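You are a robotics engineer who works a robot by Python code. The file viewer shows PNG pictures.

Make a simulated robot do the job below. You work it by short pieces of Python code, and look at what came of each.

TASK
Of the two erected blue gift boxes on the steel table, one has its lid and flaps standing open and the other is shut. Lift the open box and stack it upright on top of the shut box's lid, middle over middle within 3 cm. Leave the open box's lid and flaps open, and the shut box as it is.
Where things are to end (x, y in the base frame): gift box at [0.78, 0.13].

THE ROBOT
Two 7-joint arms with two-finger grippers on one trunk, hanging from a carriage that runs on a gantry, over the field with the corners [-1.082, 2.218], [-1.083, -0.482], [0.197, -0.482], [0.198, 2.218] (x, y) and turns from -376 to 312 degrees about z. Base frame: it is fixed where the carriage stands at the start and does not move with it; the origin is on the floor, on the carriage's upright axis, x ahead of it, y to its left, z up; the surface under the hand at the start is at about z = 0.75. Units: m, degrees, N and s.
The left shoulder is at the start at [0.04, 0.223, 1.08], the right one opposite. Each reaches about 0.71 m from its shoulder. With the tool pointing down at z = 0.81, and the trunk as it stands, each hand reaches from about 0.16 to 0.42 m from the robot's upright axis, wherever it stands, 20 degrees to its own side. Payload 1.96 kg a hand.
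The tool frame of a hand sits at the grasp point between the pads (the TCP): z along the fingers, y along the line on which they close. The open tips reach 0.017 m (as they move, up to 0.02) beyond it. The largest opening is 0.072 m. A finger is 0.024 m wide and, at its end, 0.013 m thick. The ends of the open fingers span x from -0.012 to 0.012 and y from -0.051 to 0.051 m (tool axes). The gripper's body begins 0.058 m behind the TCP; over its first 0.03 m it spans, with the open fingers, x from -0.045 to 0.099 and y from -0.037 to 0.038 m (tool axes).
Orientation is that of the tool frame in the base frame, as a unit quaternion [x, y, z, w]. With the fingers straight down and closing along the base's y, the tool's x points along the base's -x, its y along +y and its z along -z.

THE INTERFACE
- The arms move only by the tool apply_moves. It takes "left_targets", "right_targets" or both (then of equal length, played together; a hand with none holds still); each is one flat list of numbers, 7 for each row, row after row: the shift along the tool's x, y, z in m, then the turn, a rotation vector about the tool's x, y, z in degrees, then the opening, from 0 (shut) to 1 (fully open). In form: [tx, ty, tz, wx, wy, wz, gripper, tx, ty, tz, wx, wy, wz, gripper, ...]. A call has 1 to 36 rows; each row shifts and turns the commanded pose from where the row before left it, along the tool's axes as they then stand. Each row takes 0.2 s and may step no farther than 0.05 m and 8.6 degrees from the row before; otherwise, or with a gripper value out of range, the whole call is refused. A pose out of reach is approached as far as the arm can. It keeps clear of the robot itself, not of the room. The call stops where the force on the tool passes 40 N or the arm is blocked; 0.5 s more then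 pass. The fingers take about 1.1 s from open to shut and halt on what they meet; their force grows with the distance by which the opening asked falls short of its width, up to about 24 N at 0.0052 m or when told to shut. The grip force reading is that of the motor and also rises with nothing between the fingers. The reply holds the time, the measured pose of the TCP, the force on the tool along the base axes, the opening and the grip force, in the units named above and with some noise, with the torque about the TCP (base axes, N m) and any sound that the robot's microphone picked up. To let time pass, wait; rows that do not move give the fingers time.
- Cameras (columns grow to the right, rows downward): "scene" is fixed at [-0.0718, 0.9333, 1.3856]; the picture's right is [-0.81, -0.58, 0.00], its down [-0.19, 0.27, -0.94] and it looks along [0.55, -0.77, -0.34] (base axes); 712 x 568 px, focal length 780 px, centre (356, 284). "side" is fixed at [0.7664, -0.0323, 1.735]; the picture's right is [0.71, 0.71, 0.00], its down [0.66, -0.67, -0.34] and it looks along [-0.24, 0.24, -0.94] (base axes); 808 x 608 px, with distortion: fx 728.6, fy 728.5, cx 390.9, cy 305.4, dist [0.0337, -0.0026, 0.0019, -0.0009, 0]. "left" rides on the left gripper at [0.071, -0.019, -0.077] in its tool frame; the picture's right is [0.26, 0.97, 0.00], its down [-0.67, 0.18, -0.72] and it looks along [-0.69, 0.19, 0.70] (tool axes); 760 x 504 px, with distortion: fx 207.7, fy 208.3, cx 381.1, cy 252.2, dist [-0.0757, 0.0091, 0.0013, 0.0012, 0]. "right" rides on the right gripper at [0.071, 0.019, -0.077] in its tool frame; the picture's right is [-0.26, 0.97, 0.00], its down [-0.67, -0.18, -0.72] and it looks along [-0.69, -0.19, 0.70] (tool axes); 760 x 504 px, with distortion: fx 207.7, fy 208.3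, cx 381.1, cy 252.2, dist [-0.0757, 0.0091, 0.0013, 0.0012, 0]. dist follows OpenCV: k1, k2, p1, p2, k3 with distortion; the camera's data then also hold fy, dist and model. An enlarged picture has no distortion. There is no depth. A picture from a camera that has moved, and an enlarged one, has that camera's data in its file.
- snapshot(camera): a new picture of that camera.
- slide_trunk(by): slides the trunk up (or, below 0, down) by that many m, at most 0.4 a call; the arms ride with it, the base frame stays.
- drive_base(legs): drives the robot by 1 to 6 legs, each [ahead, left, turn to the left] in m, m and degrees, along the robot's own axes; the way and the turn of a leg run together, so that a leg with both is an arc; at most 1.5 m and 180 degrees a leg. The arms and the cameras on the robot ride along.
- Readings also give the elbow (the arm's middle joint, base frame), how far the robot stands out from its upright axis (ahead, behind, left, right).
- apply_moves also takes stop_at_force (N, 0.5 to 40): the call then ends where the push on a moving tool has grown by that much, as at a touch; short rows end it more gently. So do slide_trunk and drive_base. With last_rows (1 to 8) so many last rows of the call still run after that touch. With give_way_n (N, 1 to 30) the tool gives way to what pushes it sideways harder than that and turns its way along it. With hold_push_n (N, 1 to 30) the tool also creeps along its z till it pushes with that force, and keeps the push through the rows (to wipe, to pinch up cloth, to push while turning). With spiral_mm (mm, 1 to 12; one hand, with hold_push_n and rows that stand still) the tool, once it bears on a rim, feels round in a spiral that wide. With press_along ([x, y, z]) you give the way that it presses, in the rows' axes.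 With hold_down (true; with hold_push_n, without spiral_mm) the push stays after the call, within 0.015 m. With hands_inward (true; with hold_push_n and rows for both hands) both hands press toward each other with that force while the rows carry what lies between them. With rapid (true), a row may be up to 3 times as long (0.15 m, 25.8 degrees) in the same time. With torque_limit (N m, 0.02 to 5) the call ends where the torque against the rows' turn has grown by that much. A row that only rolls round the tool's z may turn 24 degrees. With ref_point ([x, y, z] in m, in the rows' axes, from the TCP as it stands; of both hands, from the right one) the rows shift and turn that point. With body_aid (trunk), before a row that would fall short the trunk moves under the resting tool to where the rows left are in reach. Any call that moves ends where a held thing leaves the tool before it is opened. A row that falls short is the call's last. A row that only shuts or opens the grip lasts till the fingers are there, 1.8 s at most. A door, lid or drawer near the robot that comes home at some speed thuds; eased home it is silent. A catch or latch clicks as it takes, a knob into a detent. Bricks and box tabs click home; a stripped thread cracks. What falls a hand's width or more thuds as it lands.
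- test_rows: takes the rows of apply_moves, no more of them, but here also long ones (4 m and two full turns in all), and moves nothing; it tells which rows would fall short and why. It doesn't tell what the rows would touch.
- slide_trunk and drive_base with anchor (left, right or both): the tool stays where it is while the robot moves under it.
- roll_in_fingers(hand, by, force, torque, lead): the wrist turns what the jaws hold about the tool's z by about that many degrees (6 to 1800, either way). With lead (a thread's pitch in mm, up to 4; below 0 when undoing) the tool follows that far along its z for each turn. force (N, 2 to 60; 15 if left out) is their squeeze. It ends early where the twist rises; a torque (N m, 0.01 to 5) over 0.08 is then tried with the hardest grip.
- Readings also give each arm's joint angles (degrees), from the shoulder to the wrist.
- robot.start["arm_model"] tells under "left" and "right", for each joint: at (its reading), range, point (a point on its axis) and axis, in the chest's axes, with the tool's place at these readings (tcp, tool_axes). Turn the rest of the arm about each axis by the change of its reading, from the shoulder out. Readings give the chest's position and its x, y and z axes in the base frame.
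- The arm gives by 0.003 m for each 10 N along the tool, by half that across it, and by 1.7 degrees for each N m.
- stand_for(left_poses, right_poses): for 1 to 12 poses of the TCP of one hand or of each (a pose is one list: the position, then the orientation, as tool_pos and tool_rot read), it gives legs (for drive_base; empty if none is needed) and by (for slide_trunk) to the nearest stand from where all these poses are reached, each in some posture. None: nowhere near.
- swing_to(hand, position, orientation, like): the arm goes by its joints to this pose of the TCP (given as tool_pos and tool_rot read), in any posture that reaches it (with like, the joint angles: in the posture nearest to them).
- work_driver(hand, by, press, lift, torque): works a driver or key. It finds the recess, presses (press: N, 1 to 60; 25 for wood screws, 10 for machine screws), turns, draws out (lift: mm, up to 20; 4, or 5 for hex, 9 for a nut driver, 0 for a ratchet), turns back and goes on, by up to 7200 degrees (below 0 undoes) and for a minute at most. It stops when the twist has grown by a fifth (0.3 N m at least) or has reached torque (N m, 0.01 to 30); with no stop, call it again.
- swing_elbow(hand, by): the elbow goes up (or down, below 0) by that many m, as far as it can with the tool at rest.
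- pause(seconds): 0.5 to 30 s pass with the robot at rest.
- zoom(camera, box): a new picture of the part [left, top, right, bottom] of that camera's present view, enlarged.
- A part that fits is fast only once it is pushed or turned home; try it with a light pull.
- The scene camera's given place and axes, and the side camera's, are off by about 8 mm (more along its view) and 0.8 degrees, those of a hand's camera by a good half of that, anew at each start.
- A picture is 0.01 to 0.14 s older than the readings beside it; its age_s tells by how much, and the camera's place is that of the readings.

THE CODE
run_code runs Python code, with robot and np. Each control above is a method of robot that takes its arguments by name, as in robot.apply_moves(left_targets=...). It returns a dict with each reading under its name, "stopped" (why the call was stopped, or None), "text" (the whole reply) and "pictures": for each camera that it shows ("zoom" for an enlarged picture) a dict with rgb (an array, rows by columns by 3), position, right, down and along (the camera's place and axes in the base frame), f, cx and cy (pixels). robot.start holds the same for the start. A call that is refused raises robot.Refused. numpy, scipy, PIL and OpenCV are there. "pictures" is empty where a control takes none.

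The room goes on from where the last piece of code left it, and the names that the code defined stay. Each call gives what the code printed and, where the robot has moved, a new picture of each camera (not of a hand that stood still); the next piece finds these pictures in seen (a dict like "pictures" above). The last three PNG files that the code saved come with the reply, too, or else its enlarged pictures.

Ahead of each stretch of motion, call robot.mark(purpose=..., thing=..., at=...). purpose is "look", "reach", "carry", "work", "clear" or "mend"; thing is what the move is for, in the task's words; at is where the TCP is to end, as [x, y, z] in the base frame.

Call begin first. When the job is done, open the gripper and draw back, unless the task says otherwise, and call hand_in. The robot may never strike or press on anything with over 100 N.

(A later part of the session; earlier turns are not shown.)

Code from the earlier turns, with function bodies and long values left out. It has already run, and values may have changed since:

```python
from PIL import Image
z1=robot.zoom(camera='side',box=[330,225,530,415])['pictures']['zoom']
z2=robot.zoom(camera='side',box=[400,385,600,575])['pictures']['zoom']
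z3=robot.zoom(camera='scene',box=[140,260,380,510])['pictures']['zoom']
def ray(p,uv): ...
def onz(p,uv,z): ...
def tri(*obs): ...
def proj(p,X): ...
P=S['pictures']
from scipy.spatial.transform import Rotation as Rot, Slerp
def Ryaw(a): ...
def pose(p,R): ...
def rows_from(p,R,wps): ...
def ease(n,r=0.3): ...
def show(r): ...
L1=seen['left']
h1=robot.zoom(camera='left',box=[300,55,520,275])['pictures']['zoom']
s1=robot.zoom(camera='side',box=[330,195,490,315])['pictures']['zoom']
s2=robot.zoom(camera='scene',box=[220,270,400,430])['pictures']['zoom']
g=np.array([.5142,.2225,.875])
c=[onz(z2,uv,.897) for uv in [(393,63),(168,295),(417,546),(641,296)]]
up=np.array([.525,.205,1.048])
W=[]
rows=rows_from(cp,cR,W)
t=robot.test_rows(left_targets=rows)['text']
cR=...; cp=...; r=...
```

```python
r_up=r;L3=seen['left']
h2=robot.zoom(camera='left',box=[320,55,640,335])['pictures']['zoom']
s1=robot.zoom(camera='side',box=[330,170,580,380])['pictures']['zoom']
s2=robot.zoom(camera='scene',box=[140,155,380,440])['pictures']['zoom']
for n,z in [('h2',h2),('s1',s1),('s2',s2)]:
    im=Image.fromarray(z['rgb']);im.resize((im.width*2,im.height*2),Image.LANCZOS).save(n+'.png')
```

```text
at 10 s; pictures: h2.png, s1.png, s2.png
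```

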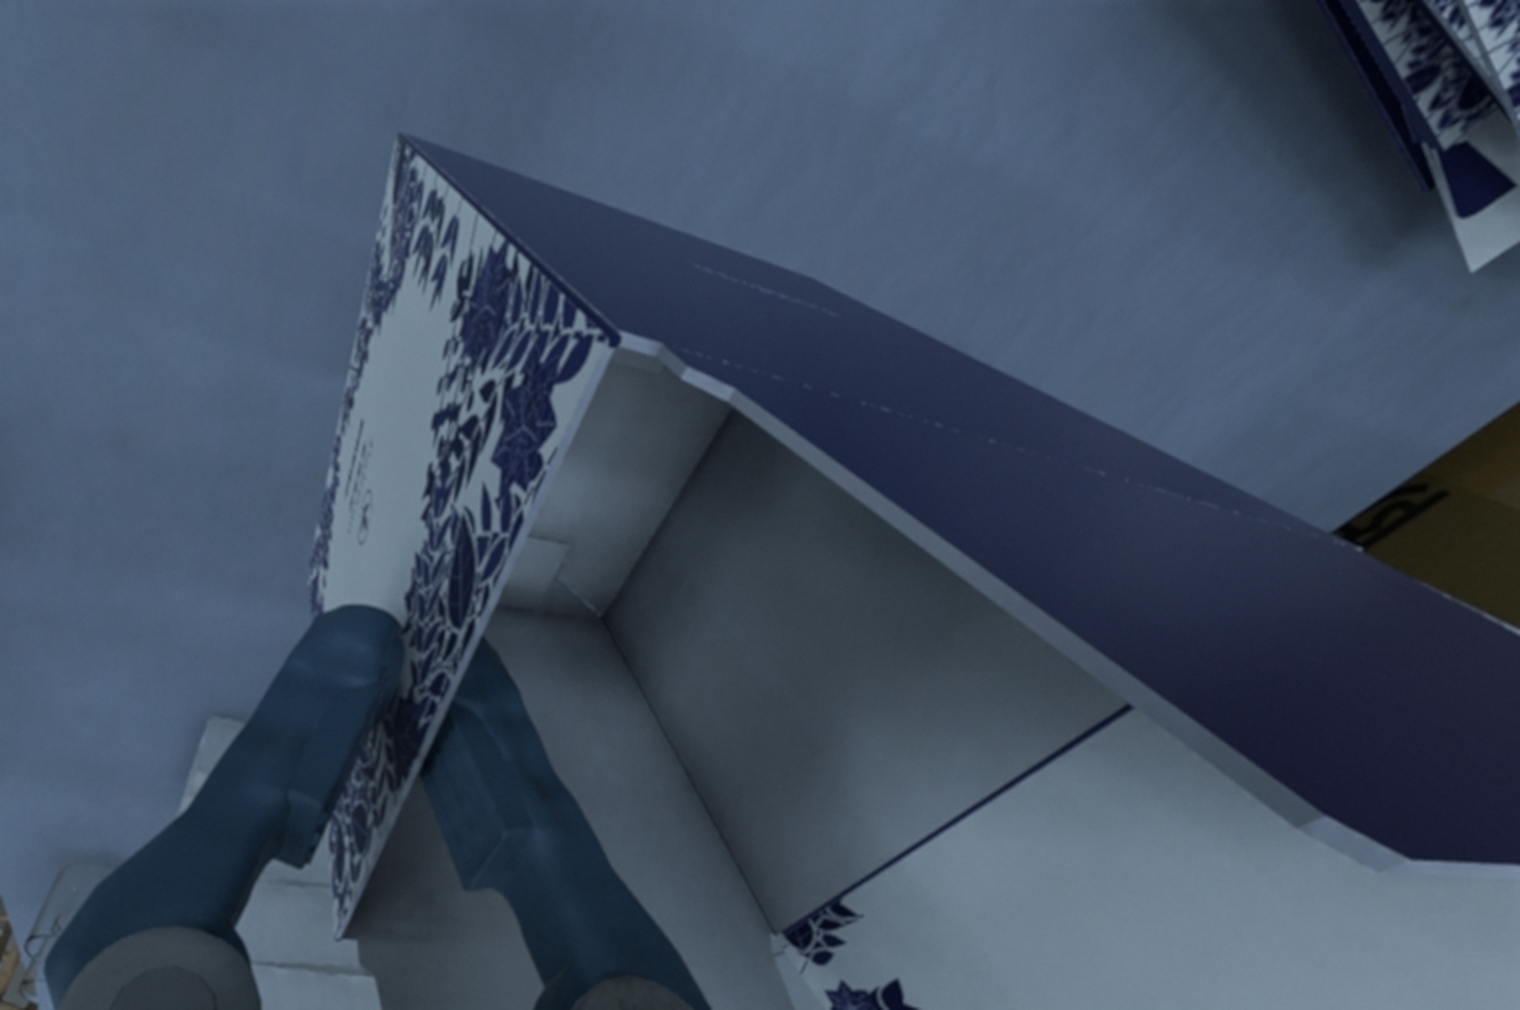

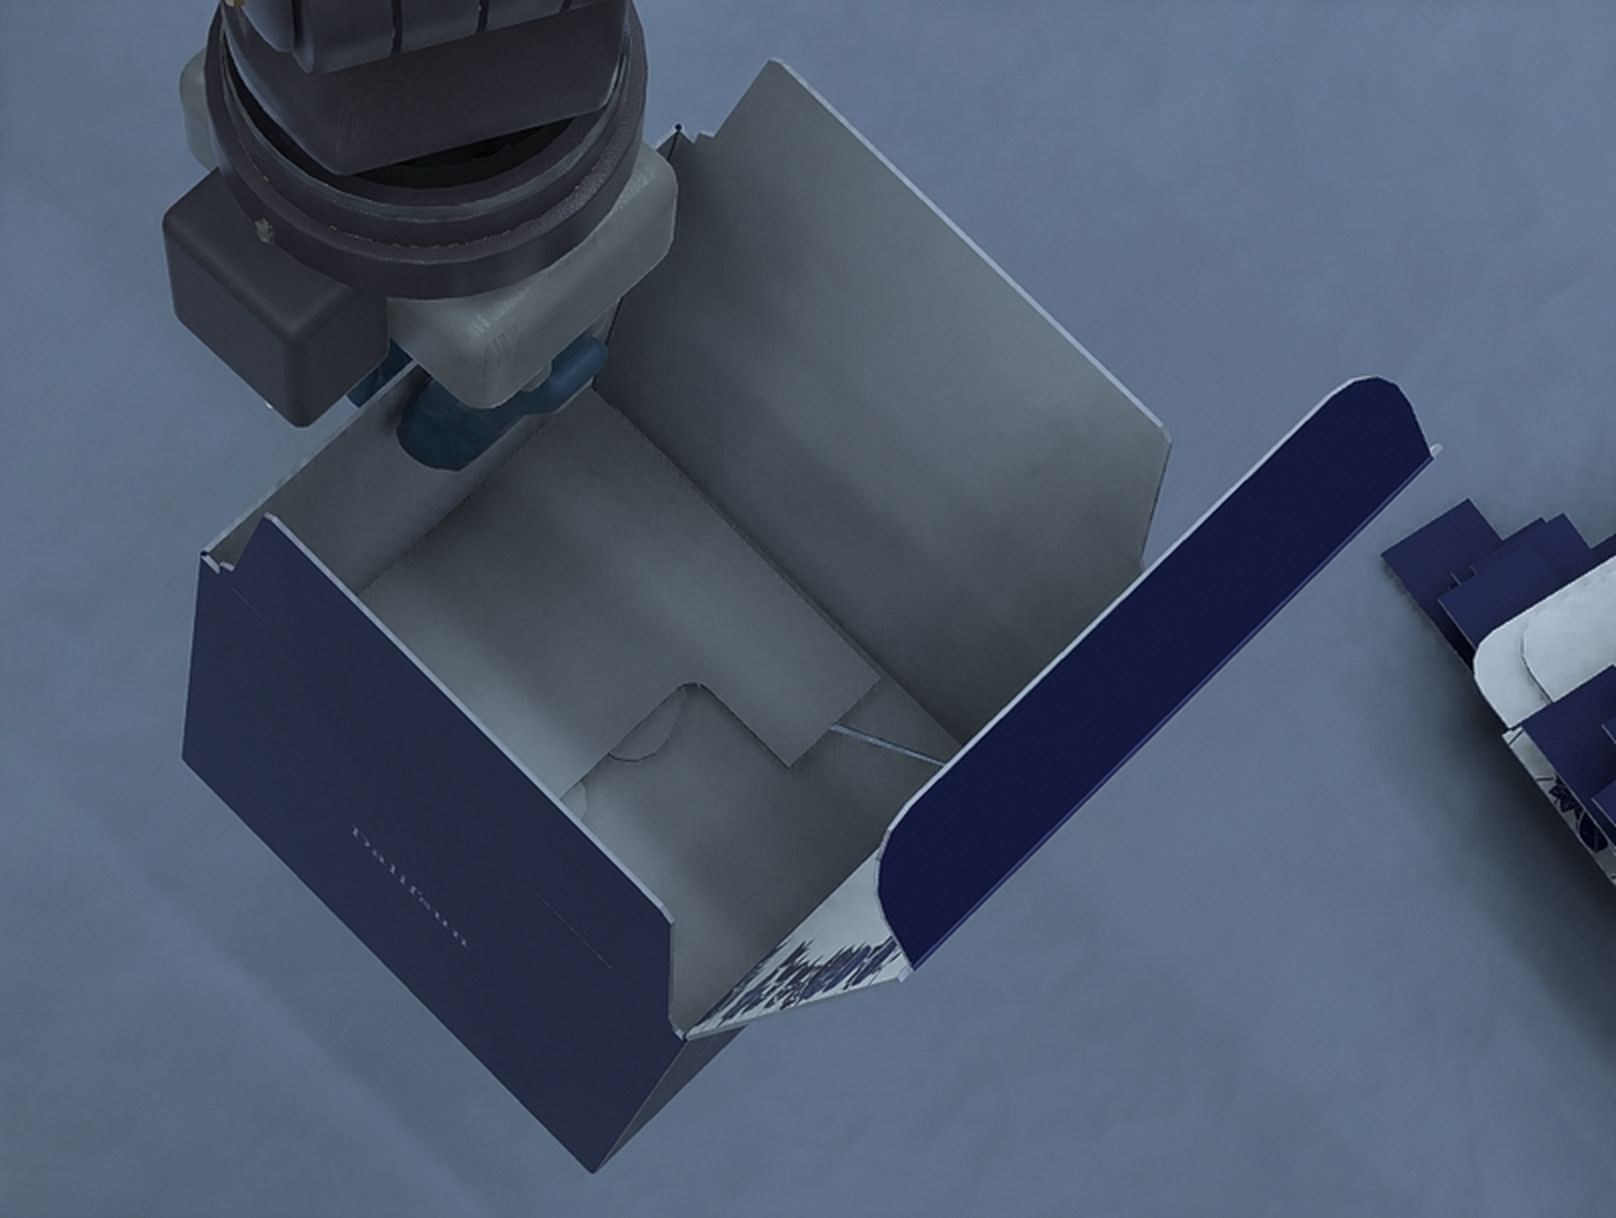

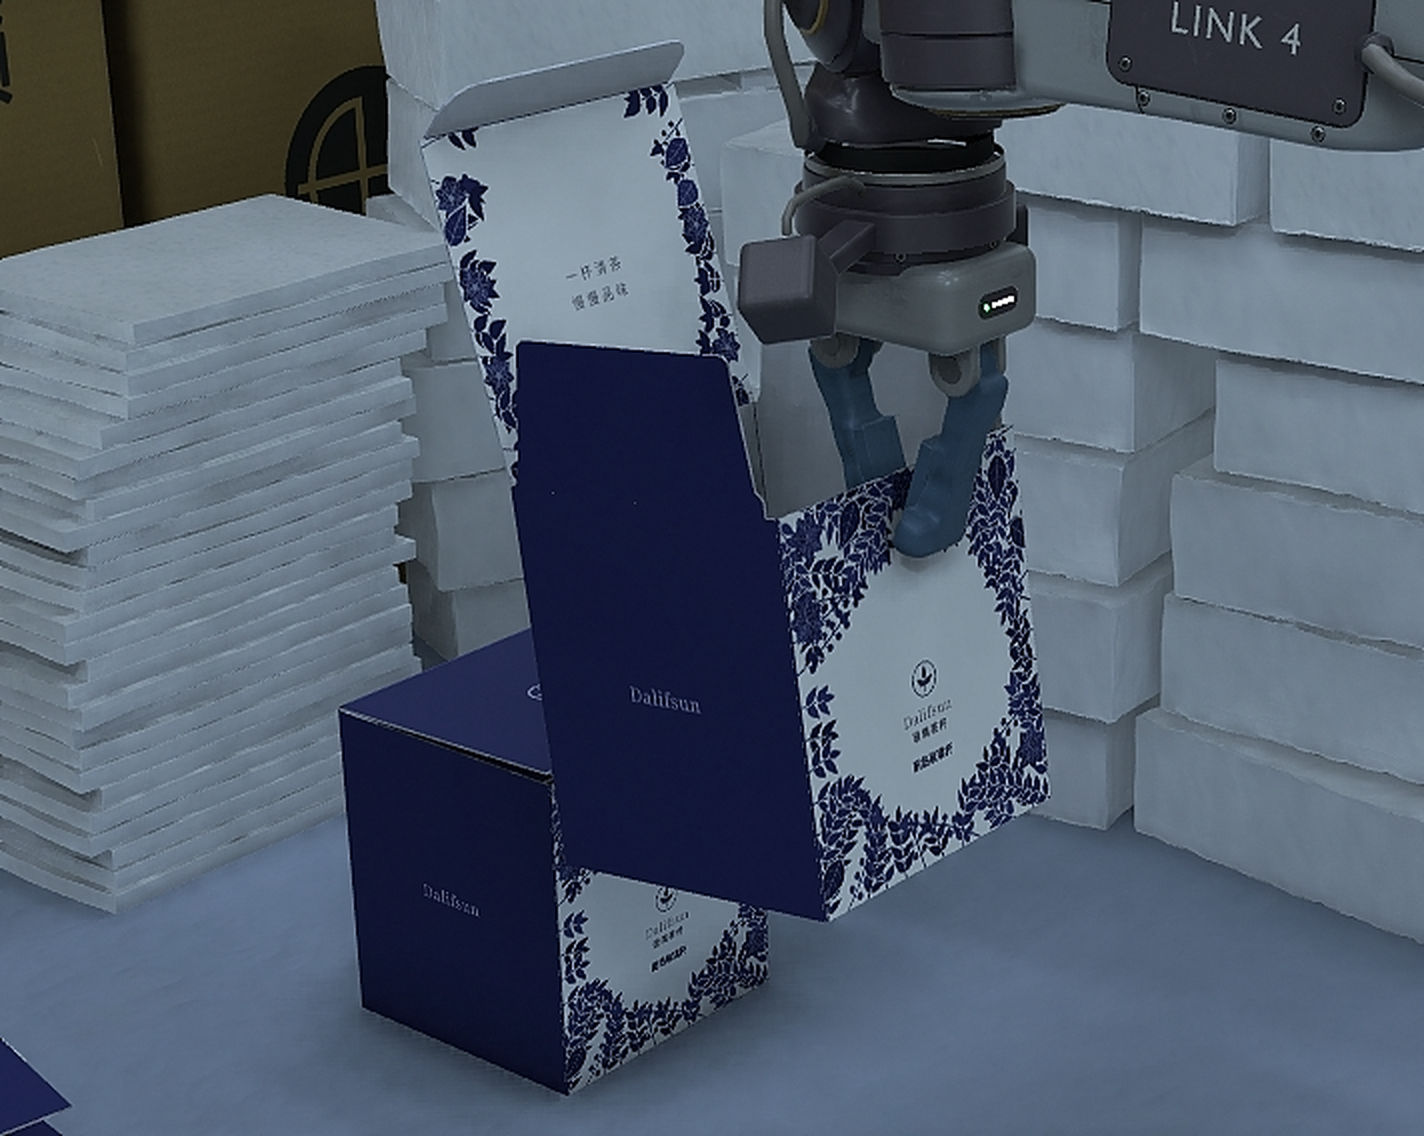

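```python
from scipy.optimize import least_squares
w,H=.118,.134
C={}
for fb,x in (('F',-w/2),('B',w/2)):
    for lr,y in (('L',w/2),('R',-w/2)):
        for tb,z in (('t',H),('b',0)): C[fb+lr+tb]=np.array([x,y,z])
def fit(obs,x0):
    def f(x):
        Q=Rot.from_rotvec(x[3:]);o=[]
        for p,k,uv in obs:
            X=x[:3]+Q.apply(C[k]);a,d=ray(p,uv);o+=list(np.cross(X-a,d))
        return np.array(o)
    s=least_squares(f,list(x0)+[0,0,0]);Q=Rot.from_rotvec(s.x[3:])
    print('bottom mid',s.x[:3],'rpy',Q.as_euler('xyz',degrees=True),'rms',np.sqrt((s.fun**2).mean()),'lowest',min((s.x[:3]+Q.apply(v))[2] for v in C.values()))
    return s.x[:3],Q
def O(p,d,k=2): return [(p,n,(u/k,v/k)) for n,(u,v) in d.items()]
oh=O(h2,dict(FLt=(618,340),FLb=(401,134),BLb=(815,277),FRt=(339,938),BRt=(778,936),BRb=(602,616)))
os1=O(s1,dict(FLt=(678,127),FRt=(203,553),FRb=(183,757),BRb=(594,1173),BRt=(685,1038)))
os2=O(s2,dict(FLt=(778,519),FRt=(1013,425),FLb=(829,922),FRb=(1049,796),BLb=(566,864)))
bh=fit(oh,[.58,.2,.92]);bf=fit(os1+os2,[.58,.2,.92])
print('start, fixed cams')
b0=fit(O(z1,dict(FLt=(427,91),FRt=(154,211),FRb=(168,320),BRb=(283,557),BRt=(282,476),BLt=(564,351),BLb=(531,446)),1)+O(z3,dict(FLt=(377,345),FRt=(551,292),FLb=(385,545),FRb=(550,484),BLb=(296,453),BRt=(452,222)),1),[.58,.2,.75])
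print('start, hand')
fit(O(h1,dict(FLt=(760,218),FRt=(553,910),FLb=(692,120),BLb=(1148,287),BRb=(914,689),BRt=(1045,1000))),[.58,.2,.75])
print('shut')
bs=fit(O(z2,dict(FLt=(390,63),FRt=(166,294),FRb=(151,340),BRb=(369,556),BRt=(417,547),BLt=(641,296)),1)+O(s2,dict(BLt=(339,711),BLb=(362,1006),FLb=(568,1095),FRb=(769,976),FLt=(553,785))),[.78,.13,.75])
```

```text
bottom mid [0.5715 0.2054 0.9225] rpy [ 0.5768  7.6036 -0.0102] rms 0.00018730910717800226 lowest 0.9140760883304845
bottom mid [0.5748 0.2007 0.9239] rpy [0.1291 6.9579 0.5561] rms 0.0015919534758773027 lowest 0.9166627772258281
start, fixed cams
bottom mid [0.5752 0.1989 0.7599] rpy [  0.1942  -0.2797 -19.9476] rms 0.0016033281035521445 lowest 0.7594393557864269
start, hand
bottom mid [0.5696 0.2036 0.7564] rpy [  0.439    0.3056 -19.6945] rms 0.00016607287906678328 lowest 0.7556329987712871
shut
bottom mid [0.7802 0.1232 0.7638] rpy [-0.4524 -0.1127  0.8157] rms 0.0017817659391976424 lowest 0.7632549577348142
at 10 s; pictures: none, as the robot has not moved
```

```python
print(tri((P['scene'],(393,180)),(P['side'],(180,540))), tri((P['scene'],(401,179)),(P['side'],(168,531))))
f1=robot.zoom(camera='scene',box=[260,90,712,450])['pictures']['zoom']
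Image.fromarray(f1['rgb']).resize((1424,1136),Image.LANCZOS).save('f1.png')
Rl=Rot.from_euler('y',-7.3,degrees=True)*Ryaw(-90)
print(robot.test_rows(left_targets=rows_from(cp,cR,[(cp,Rl,0),([.535,.2,1.01],Rl,0),([.535,.2,1.07],Rl,0),([.45,.22,1.13],Rl,0)]))['text'])
```

```text
(array([ 0.6236, -0.1373,  1.1136]), [np.float64(0.0050890633116439645), np.float64(0.0050890633116438605)]) (array([ 0.6109, -0.14  ,  1.116 ]), [np.float64(0.006198429667408944), np.float64(0.006198429667409295)])
every row is in reach
at 10 s; pictures: scene, side, f1.png
```

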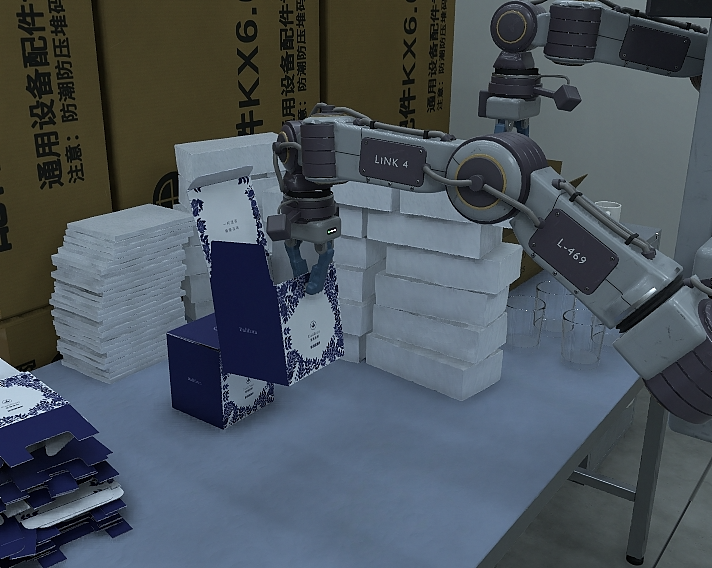

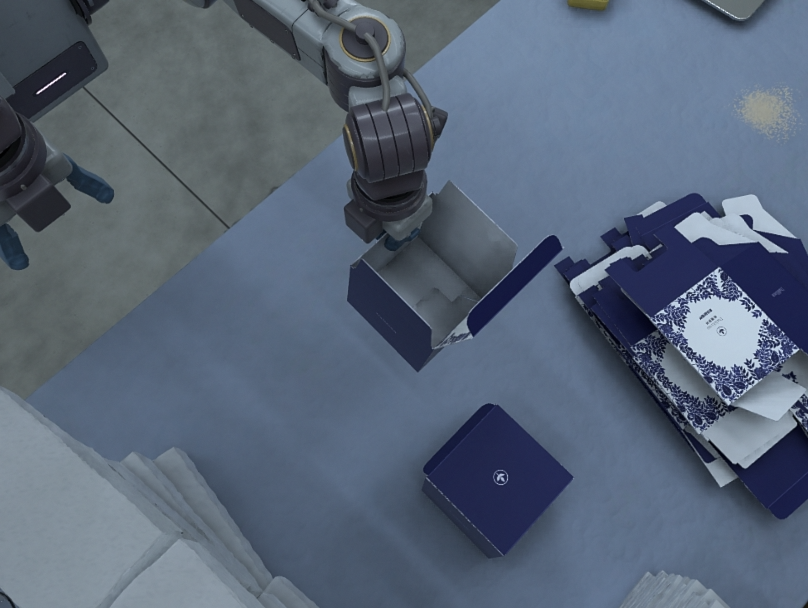

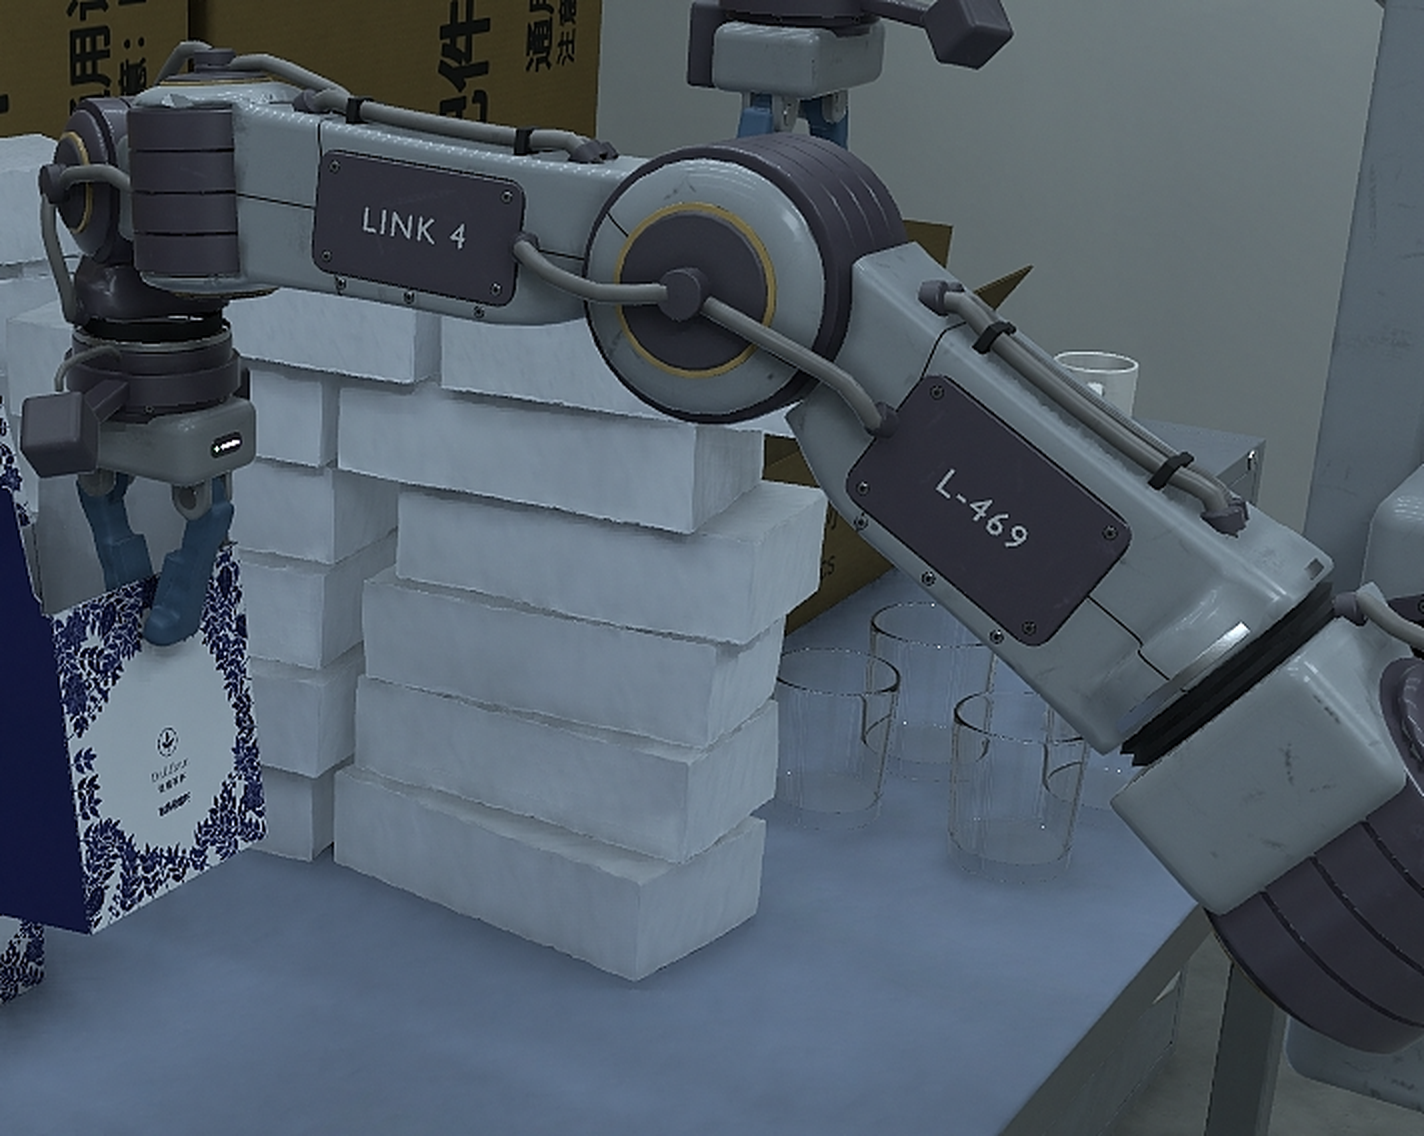

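```python
robot.mark(purpose='carry',thing='open gift box',at=[.716,.126,1.01])
n=cp+np.array([.004,-.012,0])
W=[(cp+(n-cp)*s,Rot.from_euler('y',-7.3*s,degrees=True)*Ryaw(-90),0.) for s in ease(4)]
r=robot.apply_moves(left_targets=rows_from(cp,cR,W));show(r);cp,cR=n,Rl
if r['stopped'] is None:
    d=np.array([.715,.126])-np.array(r['left_tool_pos'][:2]);print(d)
    r=robot.drive_base(legs=[[float(d[0]),float(d[1]),0.]]);show(r);print(r['text'])
```

```text
{'stopped': None, 'time': 11.6, 'left_tool_pos': [0.529, 0.1918, 1.0498], 'left_tool_rot': [0.705, 0.706, 0.044, 0.045], 'left_ft_force': [0.0, 0.1, -0.5], 'left_moment': [0.0, 0.03, 0.01], 'left_opening': 0.001, 'left_finger_force': 19.5, 'left_joint angles': [134.6, -4.4, -10.9, 54.8, -35.4, -70.0, -59.5], 'right_tool_pos': [0.3669, -0.0334, 1.187], 'robot x, y, heading': [-0.0022, -0.0009, 0.1], 'chest position': [0.0007, -0.0, 1.0804]}
[ 0.186  -0.0658]
{'stopped': None, 'time': 13.4, 'left_tool_pos': [0.7147, 0.1285, 1.0489], 'left_tool_rot': [0.704, 0.707, 0.043, 0.045], 'left_ft_force': [0.0, -1.3, -0.9], 'left_moment': [-0.01, 0.08, 0.04], 'left_opening': 0.001, 'left_finger_force': 19.5, 'left_joint angles': [134.6, -4.4, -10.8, 54.7, -35.3, -70.1, -59.4], 'right_tool_pos': [0.5512, -0.0972, 1.1877], 'robot x, y, heading': [0.1835, -0.064, 0.2], 'chest position': [0.1856, -0.0652, 1.0787]}
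time: 13.4
left_tool_pos: [0.7147, 0.1285, 1.0489]
left_tool_rot: [0.704, 0.707, 0.043, 0.045]
left_ft_force: [0.0, -1.3, -0.9]
left_moment: [-0.01, 0.08, 0.04]
left_opening: 0.001
left_finger_force: 19.5
left_joint angles: [134.6, -4.4, -10.8, 54.7, -35.3, -70.1, -59.4]
left_elbow: [0.4288, 0.1462, 1.2427]
right_tool_pos: [0.5512, -0.0972, 1.1877]
right_tool_rot: [-0.001, 1.0, -0.001, 0.001]
right_ft_force: [-0.2, 0.7, 0.0]
right_moment: [-0.01, 0.02, -0.02]
right_opening: 0.072
right_finger_force: 0.1
right_joint angles: [164.5, -12.1, 31.8, 67.1, 28.0, -93.7, 5.8]
right_elbow: [0.3177, -0.2191, 1.3162]
trunk travel left (down, up): [-0.403, 0.437]
robot x, y, heading: [0.1835, -0.064, 0.2]
stands out: [0.563, 0.094, 0.292, 0.283]
chest position: [0.1856, -0.0652, 1.0787]
chest axes: [[1.0, 0.0012, 0.0003], [-0.0012, 1.0, -0.0001], [-0.0003, 0.0001, 1.0]]
at 13 s; pictures: scene, right, left, side
```

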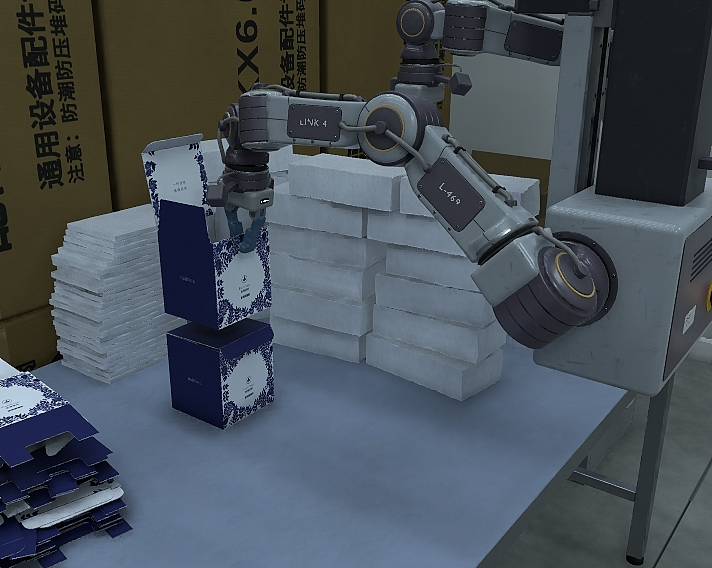

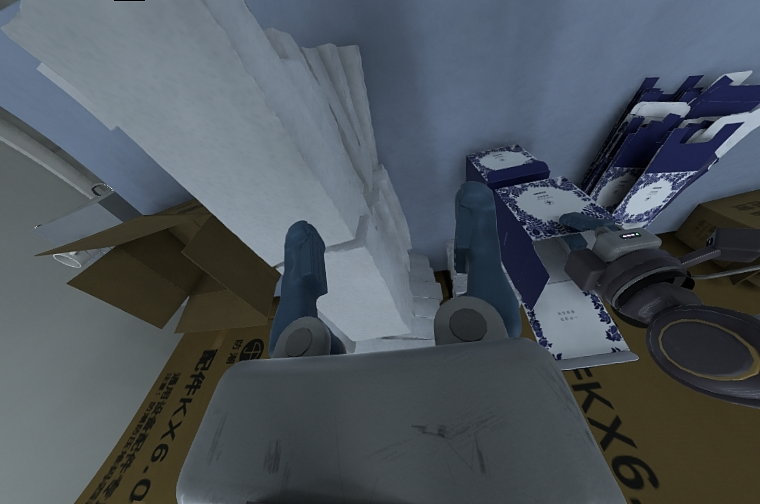

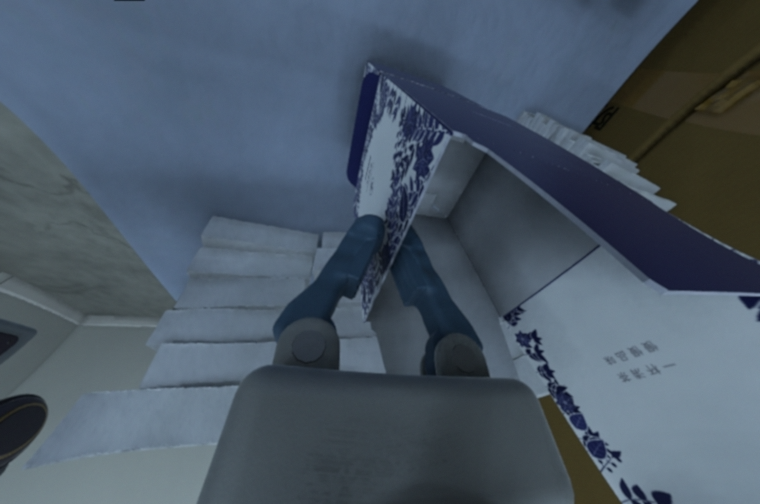

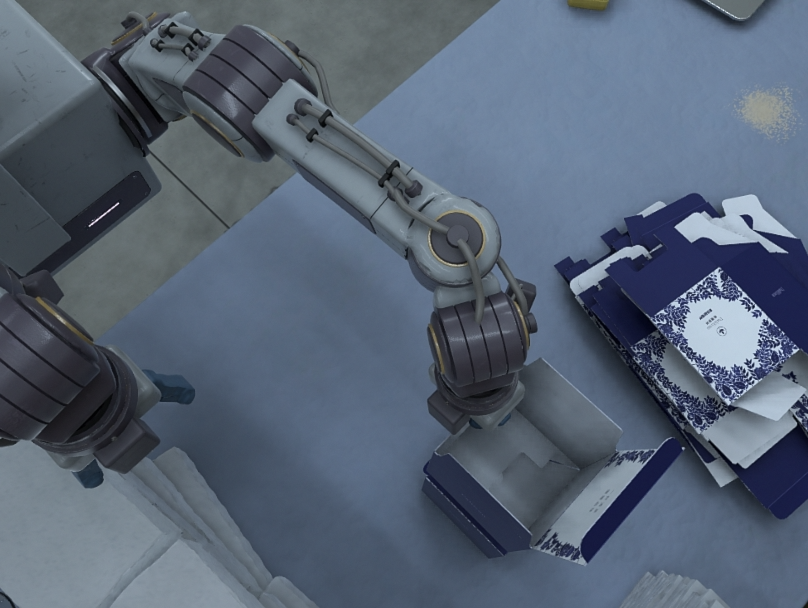

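```python
r_ov=r
s3=robot.zoom(camera='side',box=[400,345,700,580])['pictures']['zoom']
s4=robot.zoom(camera='scene',box=[130,200,320,440])['pictures']['zoom']
h3=robot.zoom(camera='left',box=[320,45,640,335])['pictures']['zoom']
for n,z in [('h3',h3),('s3',s3),('s4',s4)]:
    im=Image.fromarray(z['rgb']);im.resize((im.width*2,im.height*2),Image.LANCZOS).save(n+'.png')
```

```text
at 13 s; pictures: h3.png, s3.png, s4.png
```

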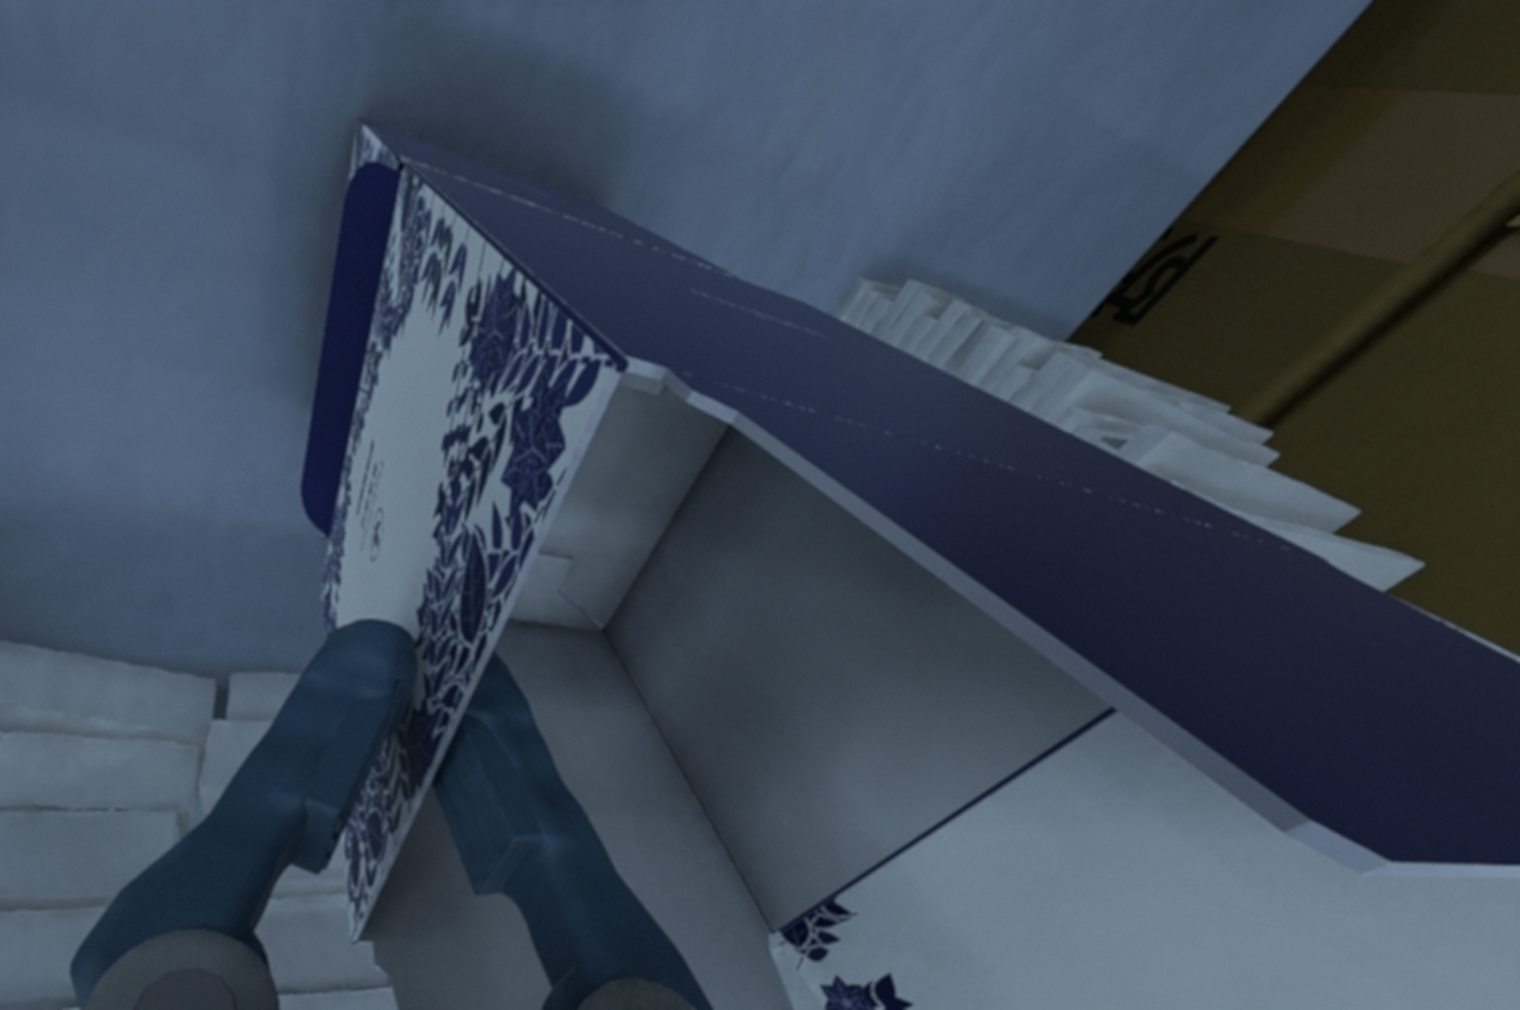

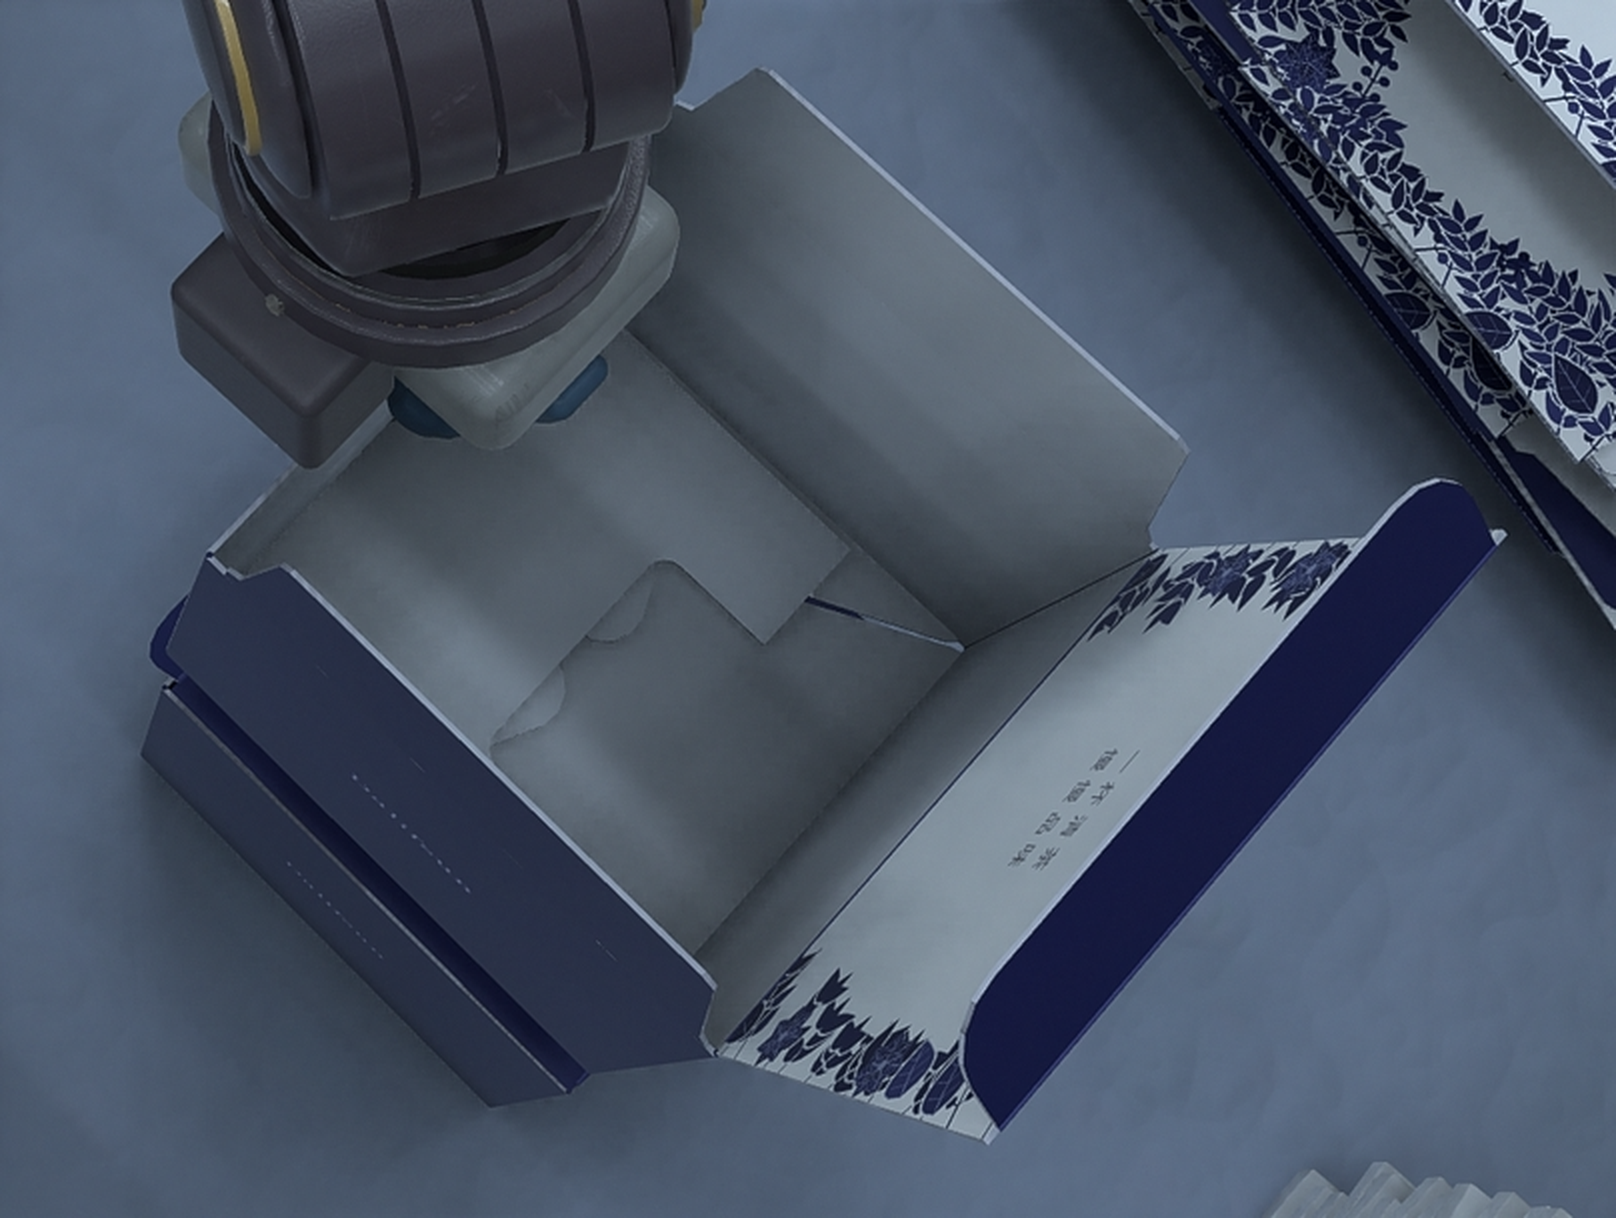

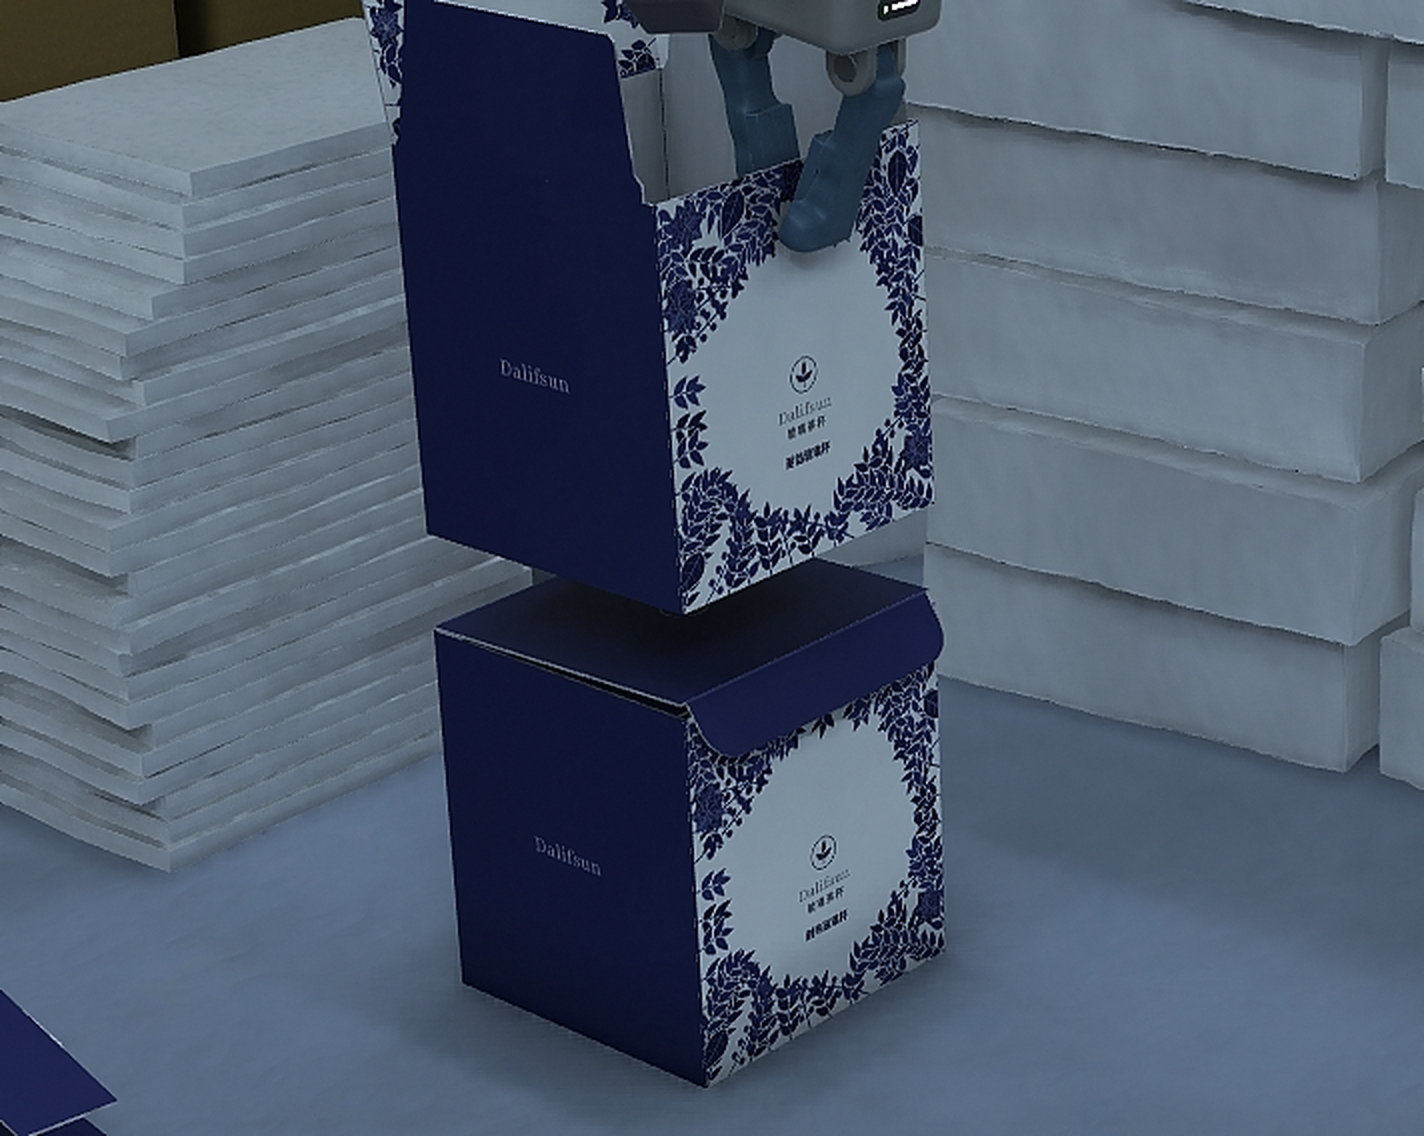

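```python
bu=fit(O(s3,dict(FRt=(210,555),FRb=(166,651),BRb=(590,1073),BRt=(716,1054),BLt=(1154,549),BLb=(964,648)))+O(s4,dict(FLt=(655,206),FRt=(918,120),FLb=(682,614),FRb=(933,502),BLb=(427,533),BLt=(393,146))),[.78,.13,.93])
bs=fit(O(z2,dict(FLt=(390,63),FRt=(166,294),FRb=(151,340),BRb=(369,556),BRt=(417,547),BLt=(641,296)),1)+O(s4,dict(BLt=(434,631),BLb=(463,983),FLb=(706,1087),FRb=(945,949),FLt=(685,720))),[.78,.13,.75])
print('shift',bs[0]+[0,0,H]-bu[0], bs[0]+bs[1].apply([0,0,H])-bu[0])
```

```text
bottom mid [0.7768 0.1247 0.9335] rpy [-0.1284  0.0574  1.0872] rms 0.001743571696758766 lowest 0.9333429886930558
bottom mid [0.7803 0.1233 0.7635] rpy [-0.4136 -0.0529  0.6885] rms 0.001712502849315389 lowest 0.7629909944480192
shift [ 0.0035 -0.0013 -0.0361] [ 0.0033 -0.0004 -0.0361]
at 13 s; pictures: none, as the robot has not moved
```

```python
cp=np.array(r['left_tool_pos']);cR=Rot.from_quat(r['left_tool_rot'])
tg=cp+np.array([.0033,-.001,-.034])
W=[(cp+(tg-cp)*np.array([min(1,1.6*s),min(1,1.6*s),s]),cR,0.) for s in ease(10,.4)]
robot.mark(purpose='carry',thing='open gift box',at=tg.tolist())
r=robot.apply_moves(left_targets=rows_from(cp,cR,W),stop_at_force=3.5);show(r);print(r['text'][:200])
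s5=robot.zoom(camera='scene',box=[130,200,320,440])['pictures']['zoom']
im=Image.fromarray(s5['rgb']);im.resize((im.width*2,im.height*2),Image.LANCZOS).save('s5.png')
```

```text
{'stopped': None, 'time': 15.7, 'left_tool_pos': [0.7177, 0.1279, 1.0156], 'left_tool_rot': [0.704, 0.707, 0.043, 0.045], 'left_ft_force': [-0.9, 1.3, -0.4], 'left_moment': [0.01, 0.0, 0.0], 'left_opening': 0.001, 'left_finger_force': 19.3, 'left_joint angles': [132.2, -6.3, -13.4, 57.9, -35.3, -64.1, -60.2], 'right_tool_pos': [0.5513, -0.0973, 1.1875], 'robot x, y, heading': [0.184, -0.0642, 0.2], 'chest position': [0.1856, -0.0653, 1.0786]}
time: 15.7
left_tool_pos: [0.7177, 0.1279, 1.0156]
left_tool_rot: [0.704, 0.707, 0.043, 0.045]
left_ft_force: [-0.9, 1.3, -0.4]
left_moment: [0.01, 0.0, 0.0]
left_opening: 0.001
left_finger_force: 19.
at 16 s; pictures: scene, left, side, s5.png
```

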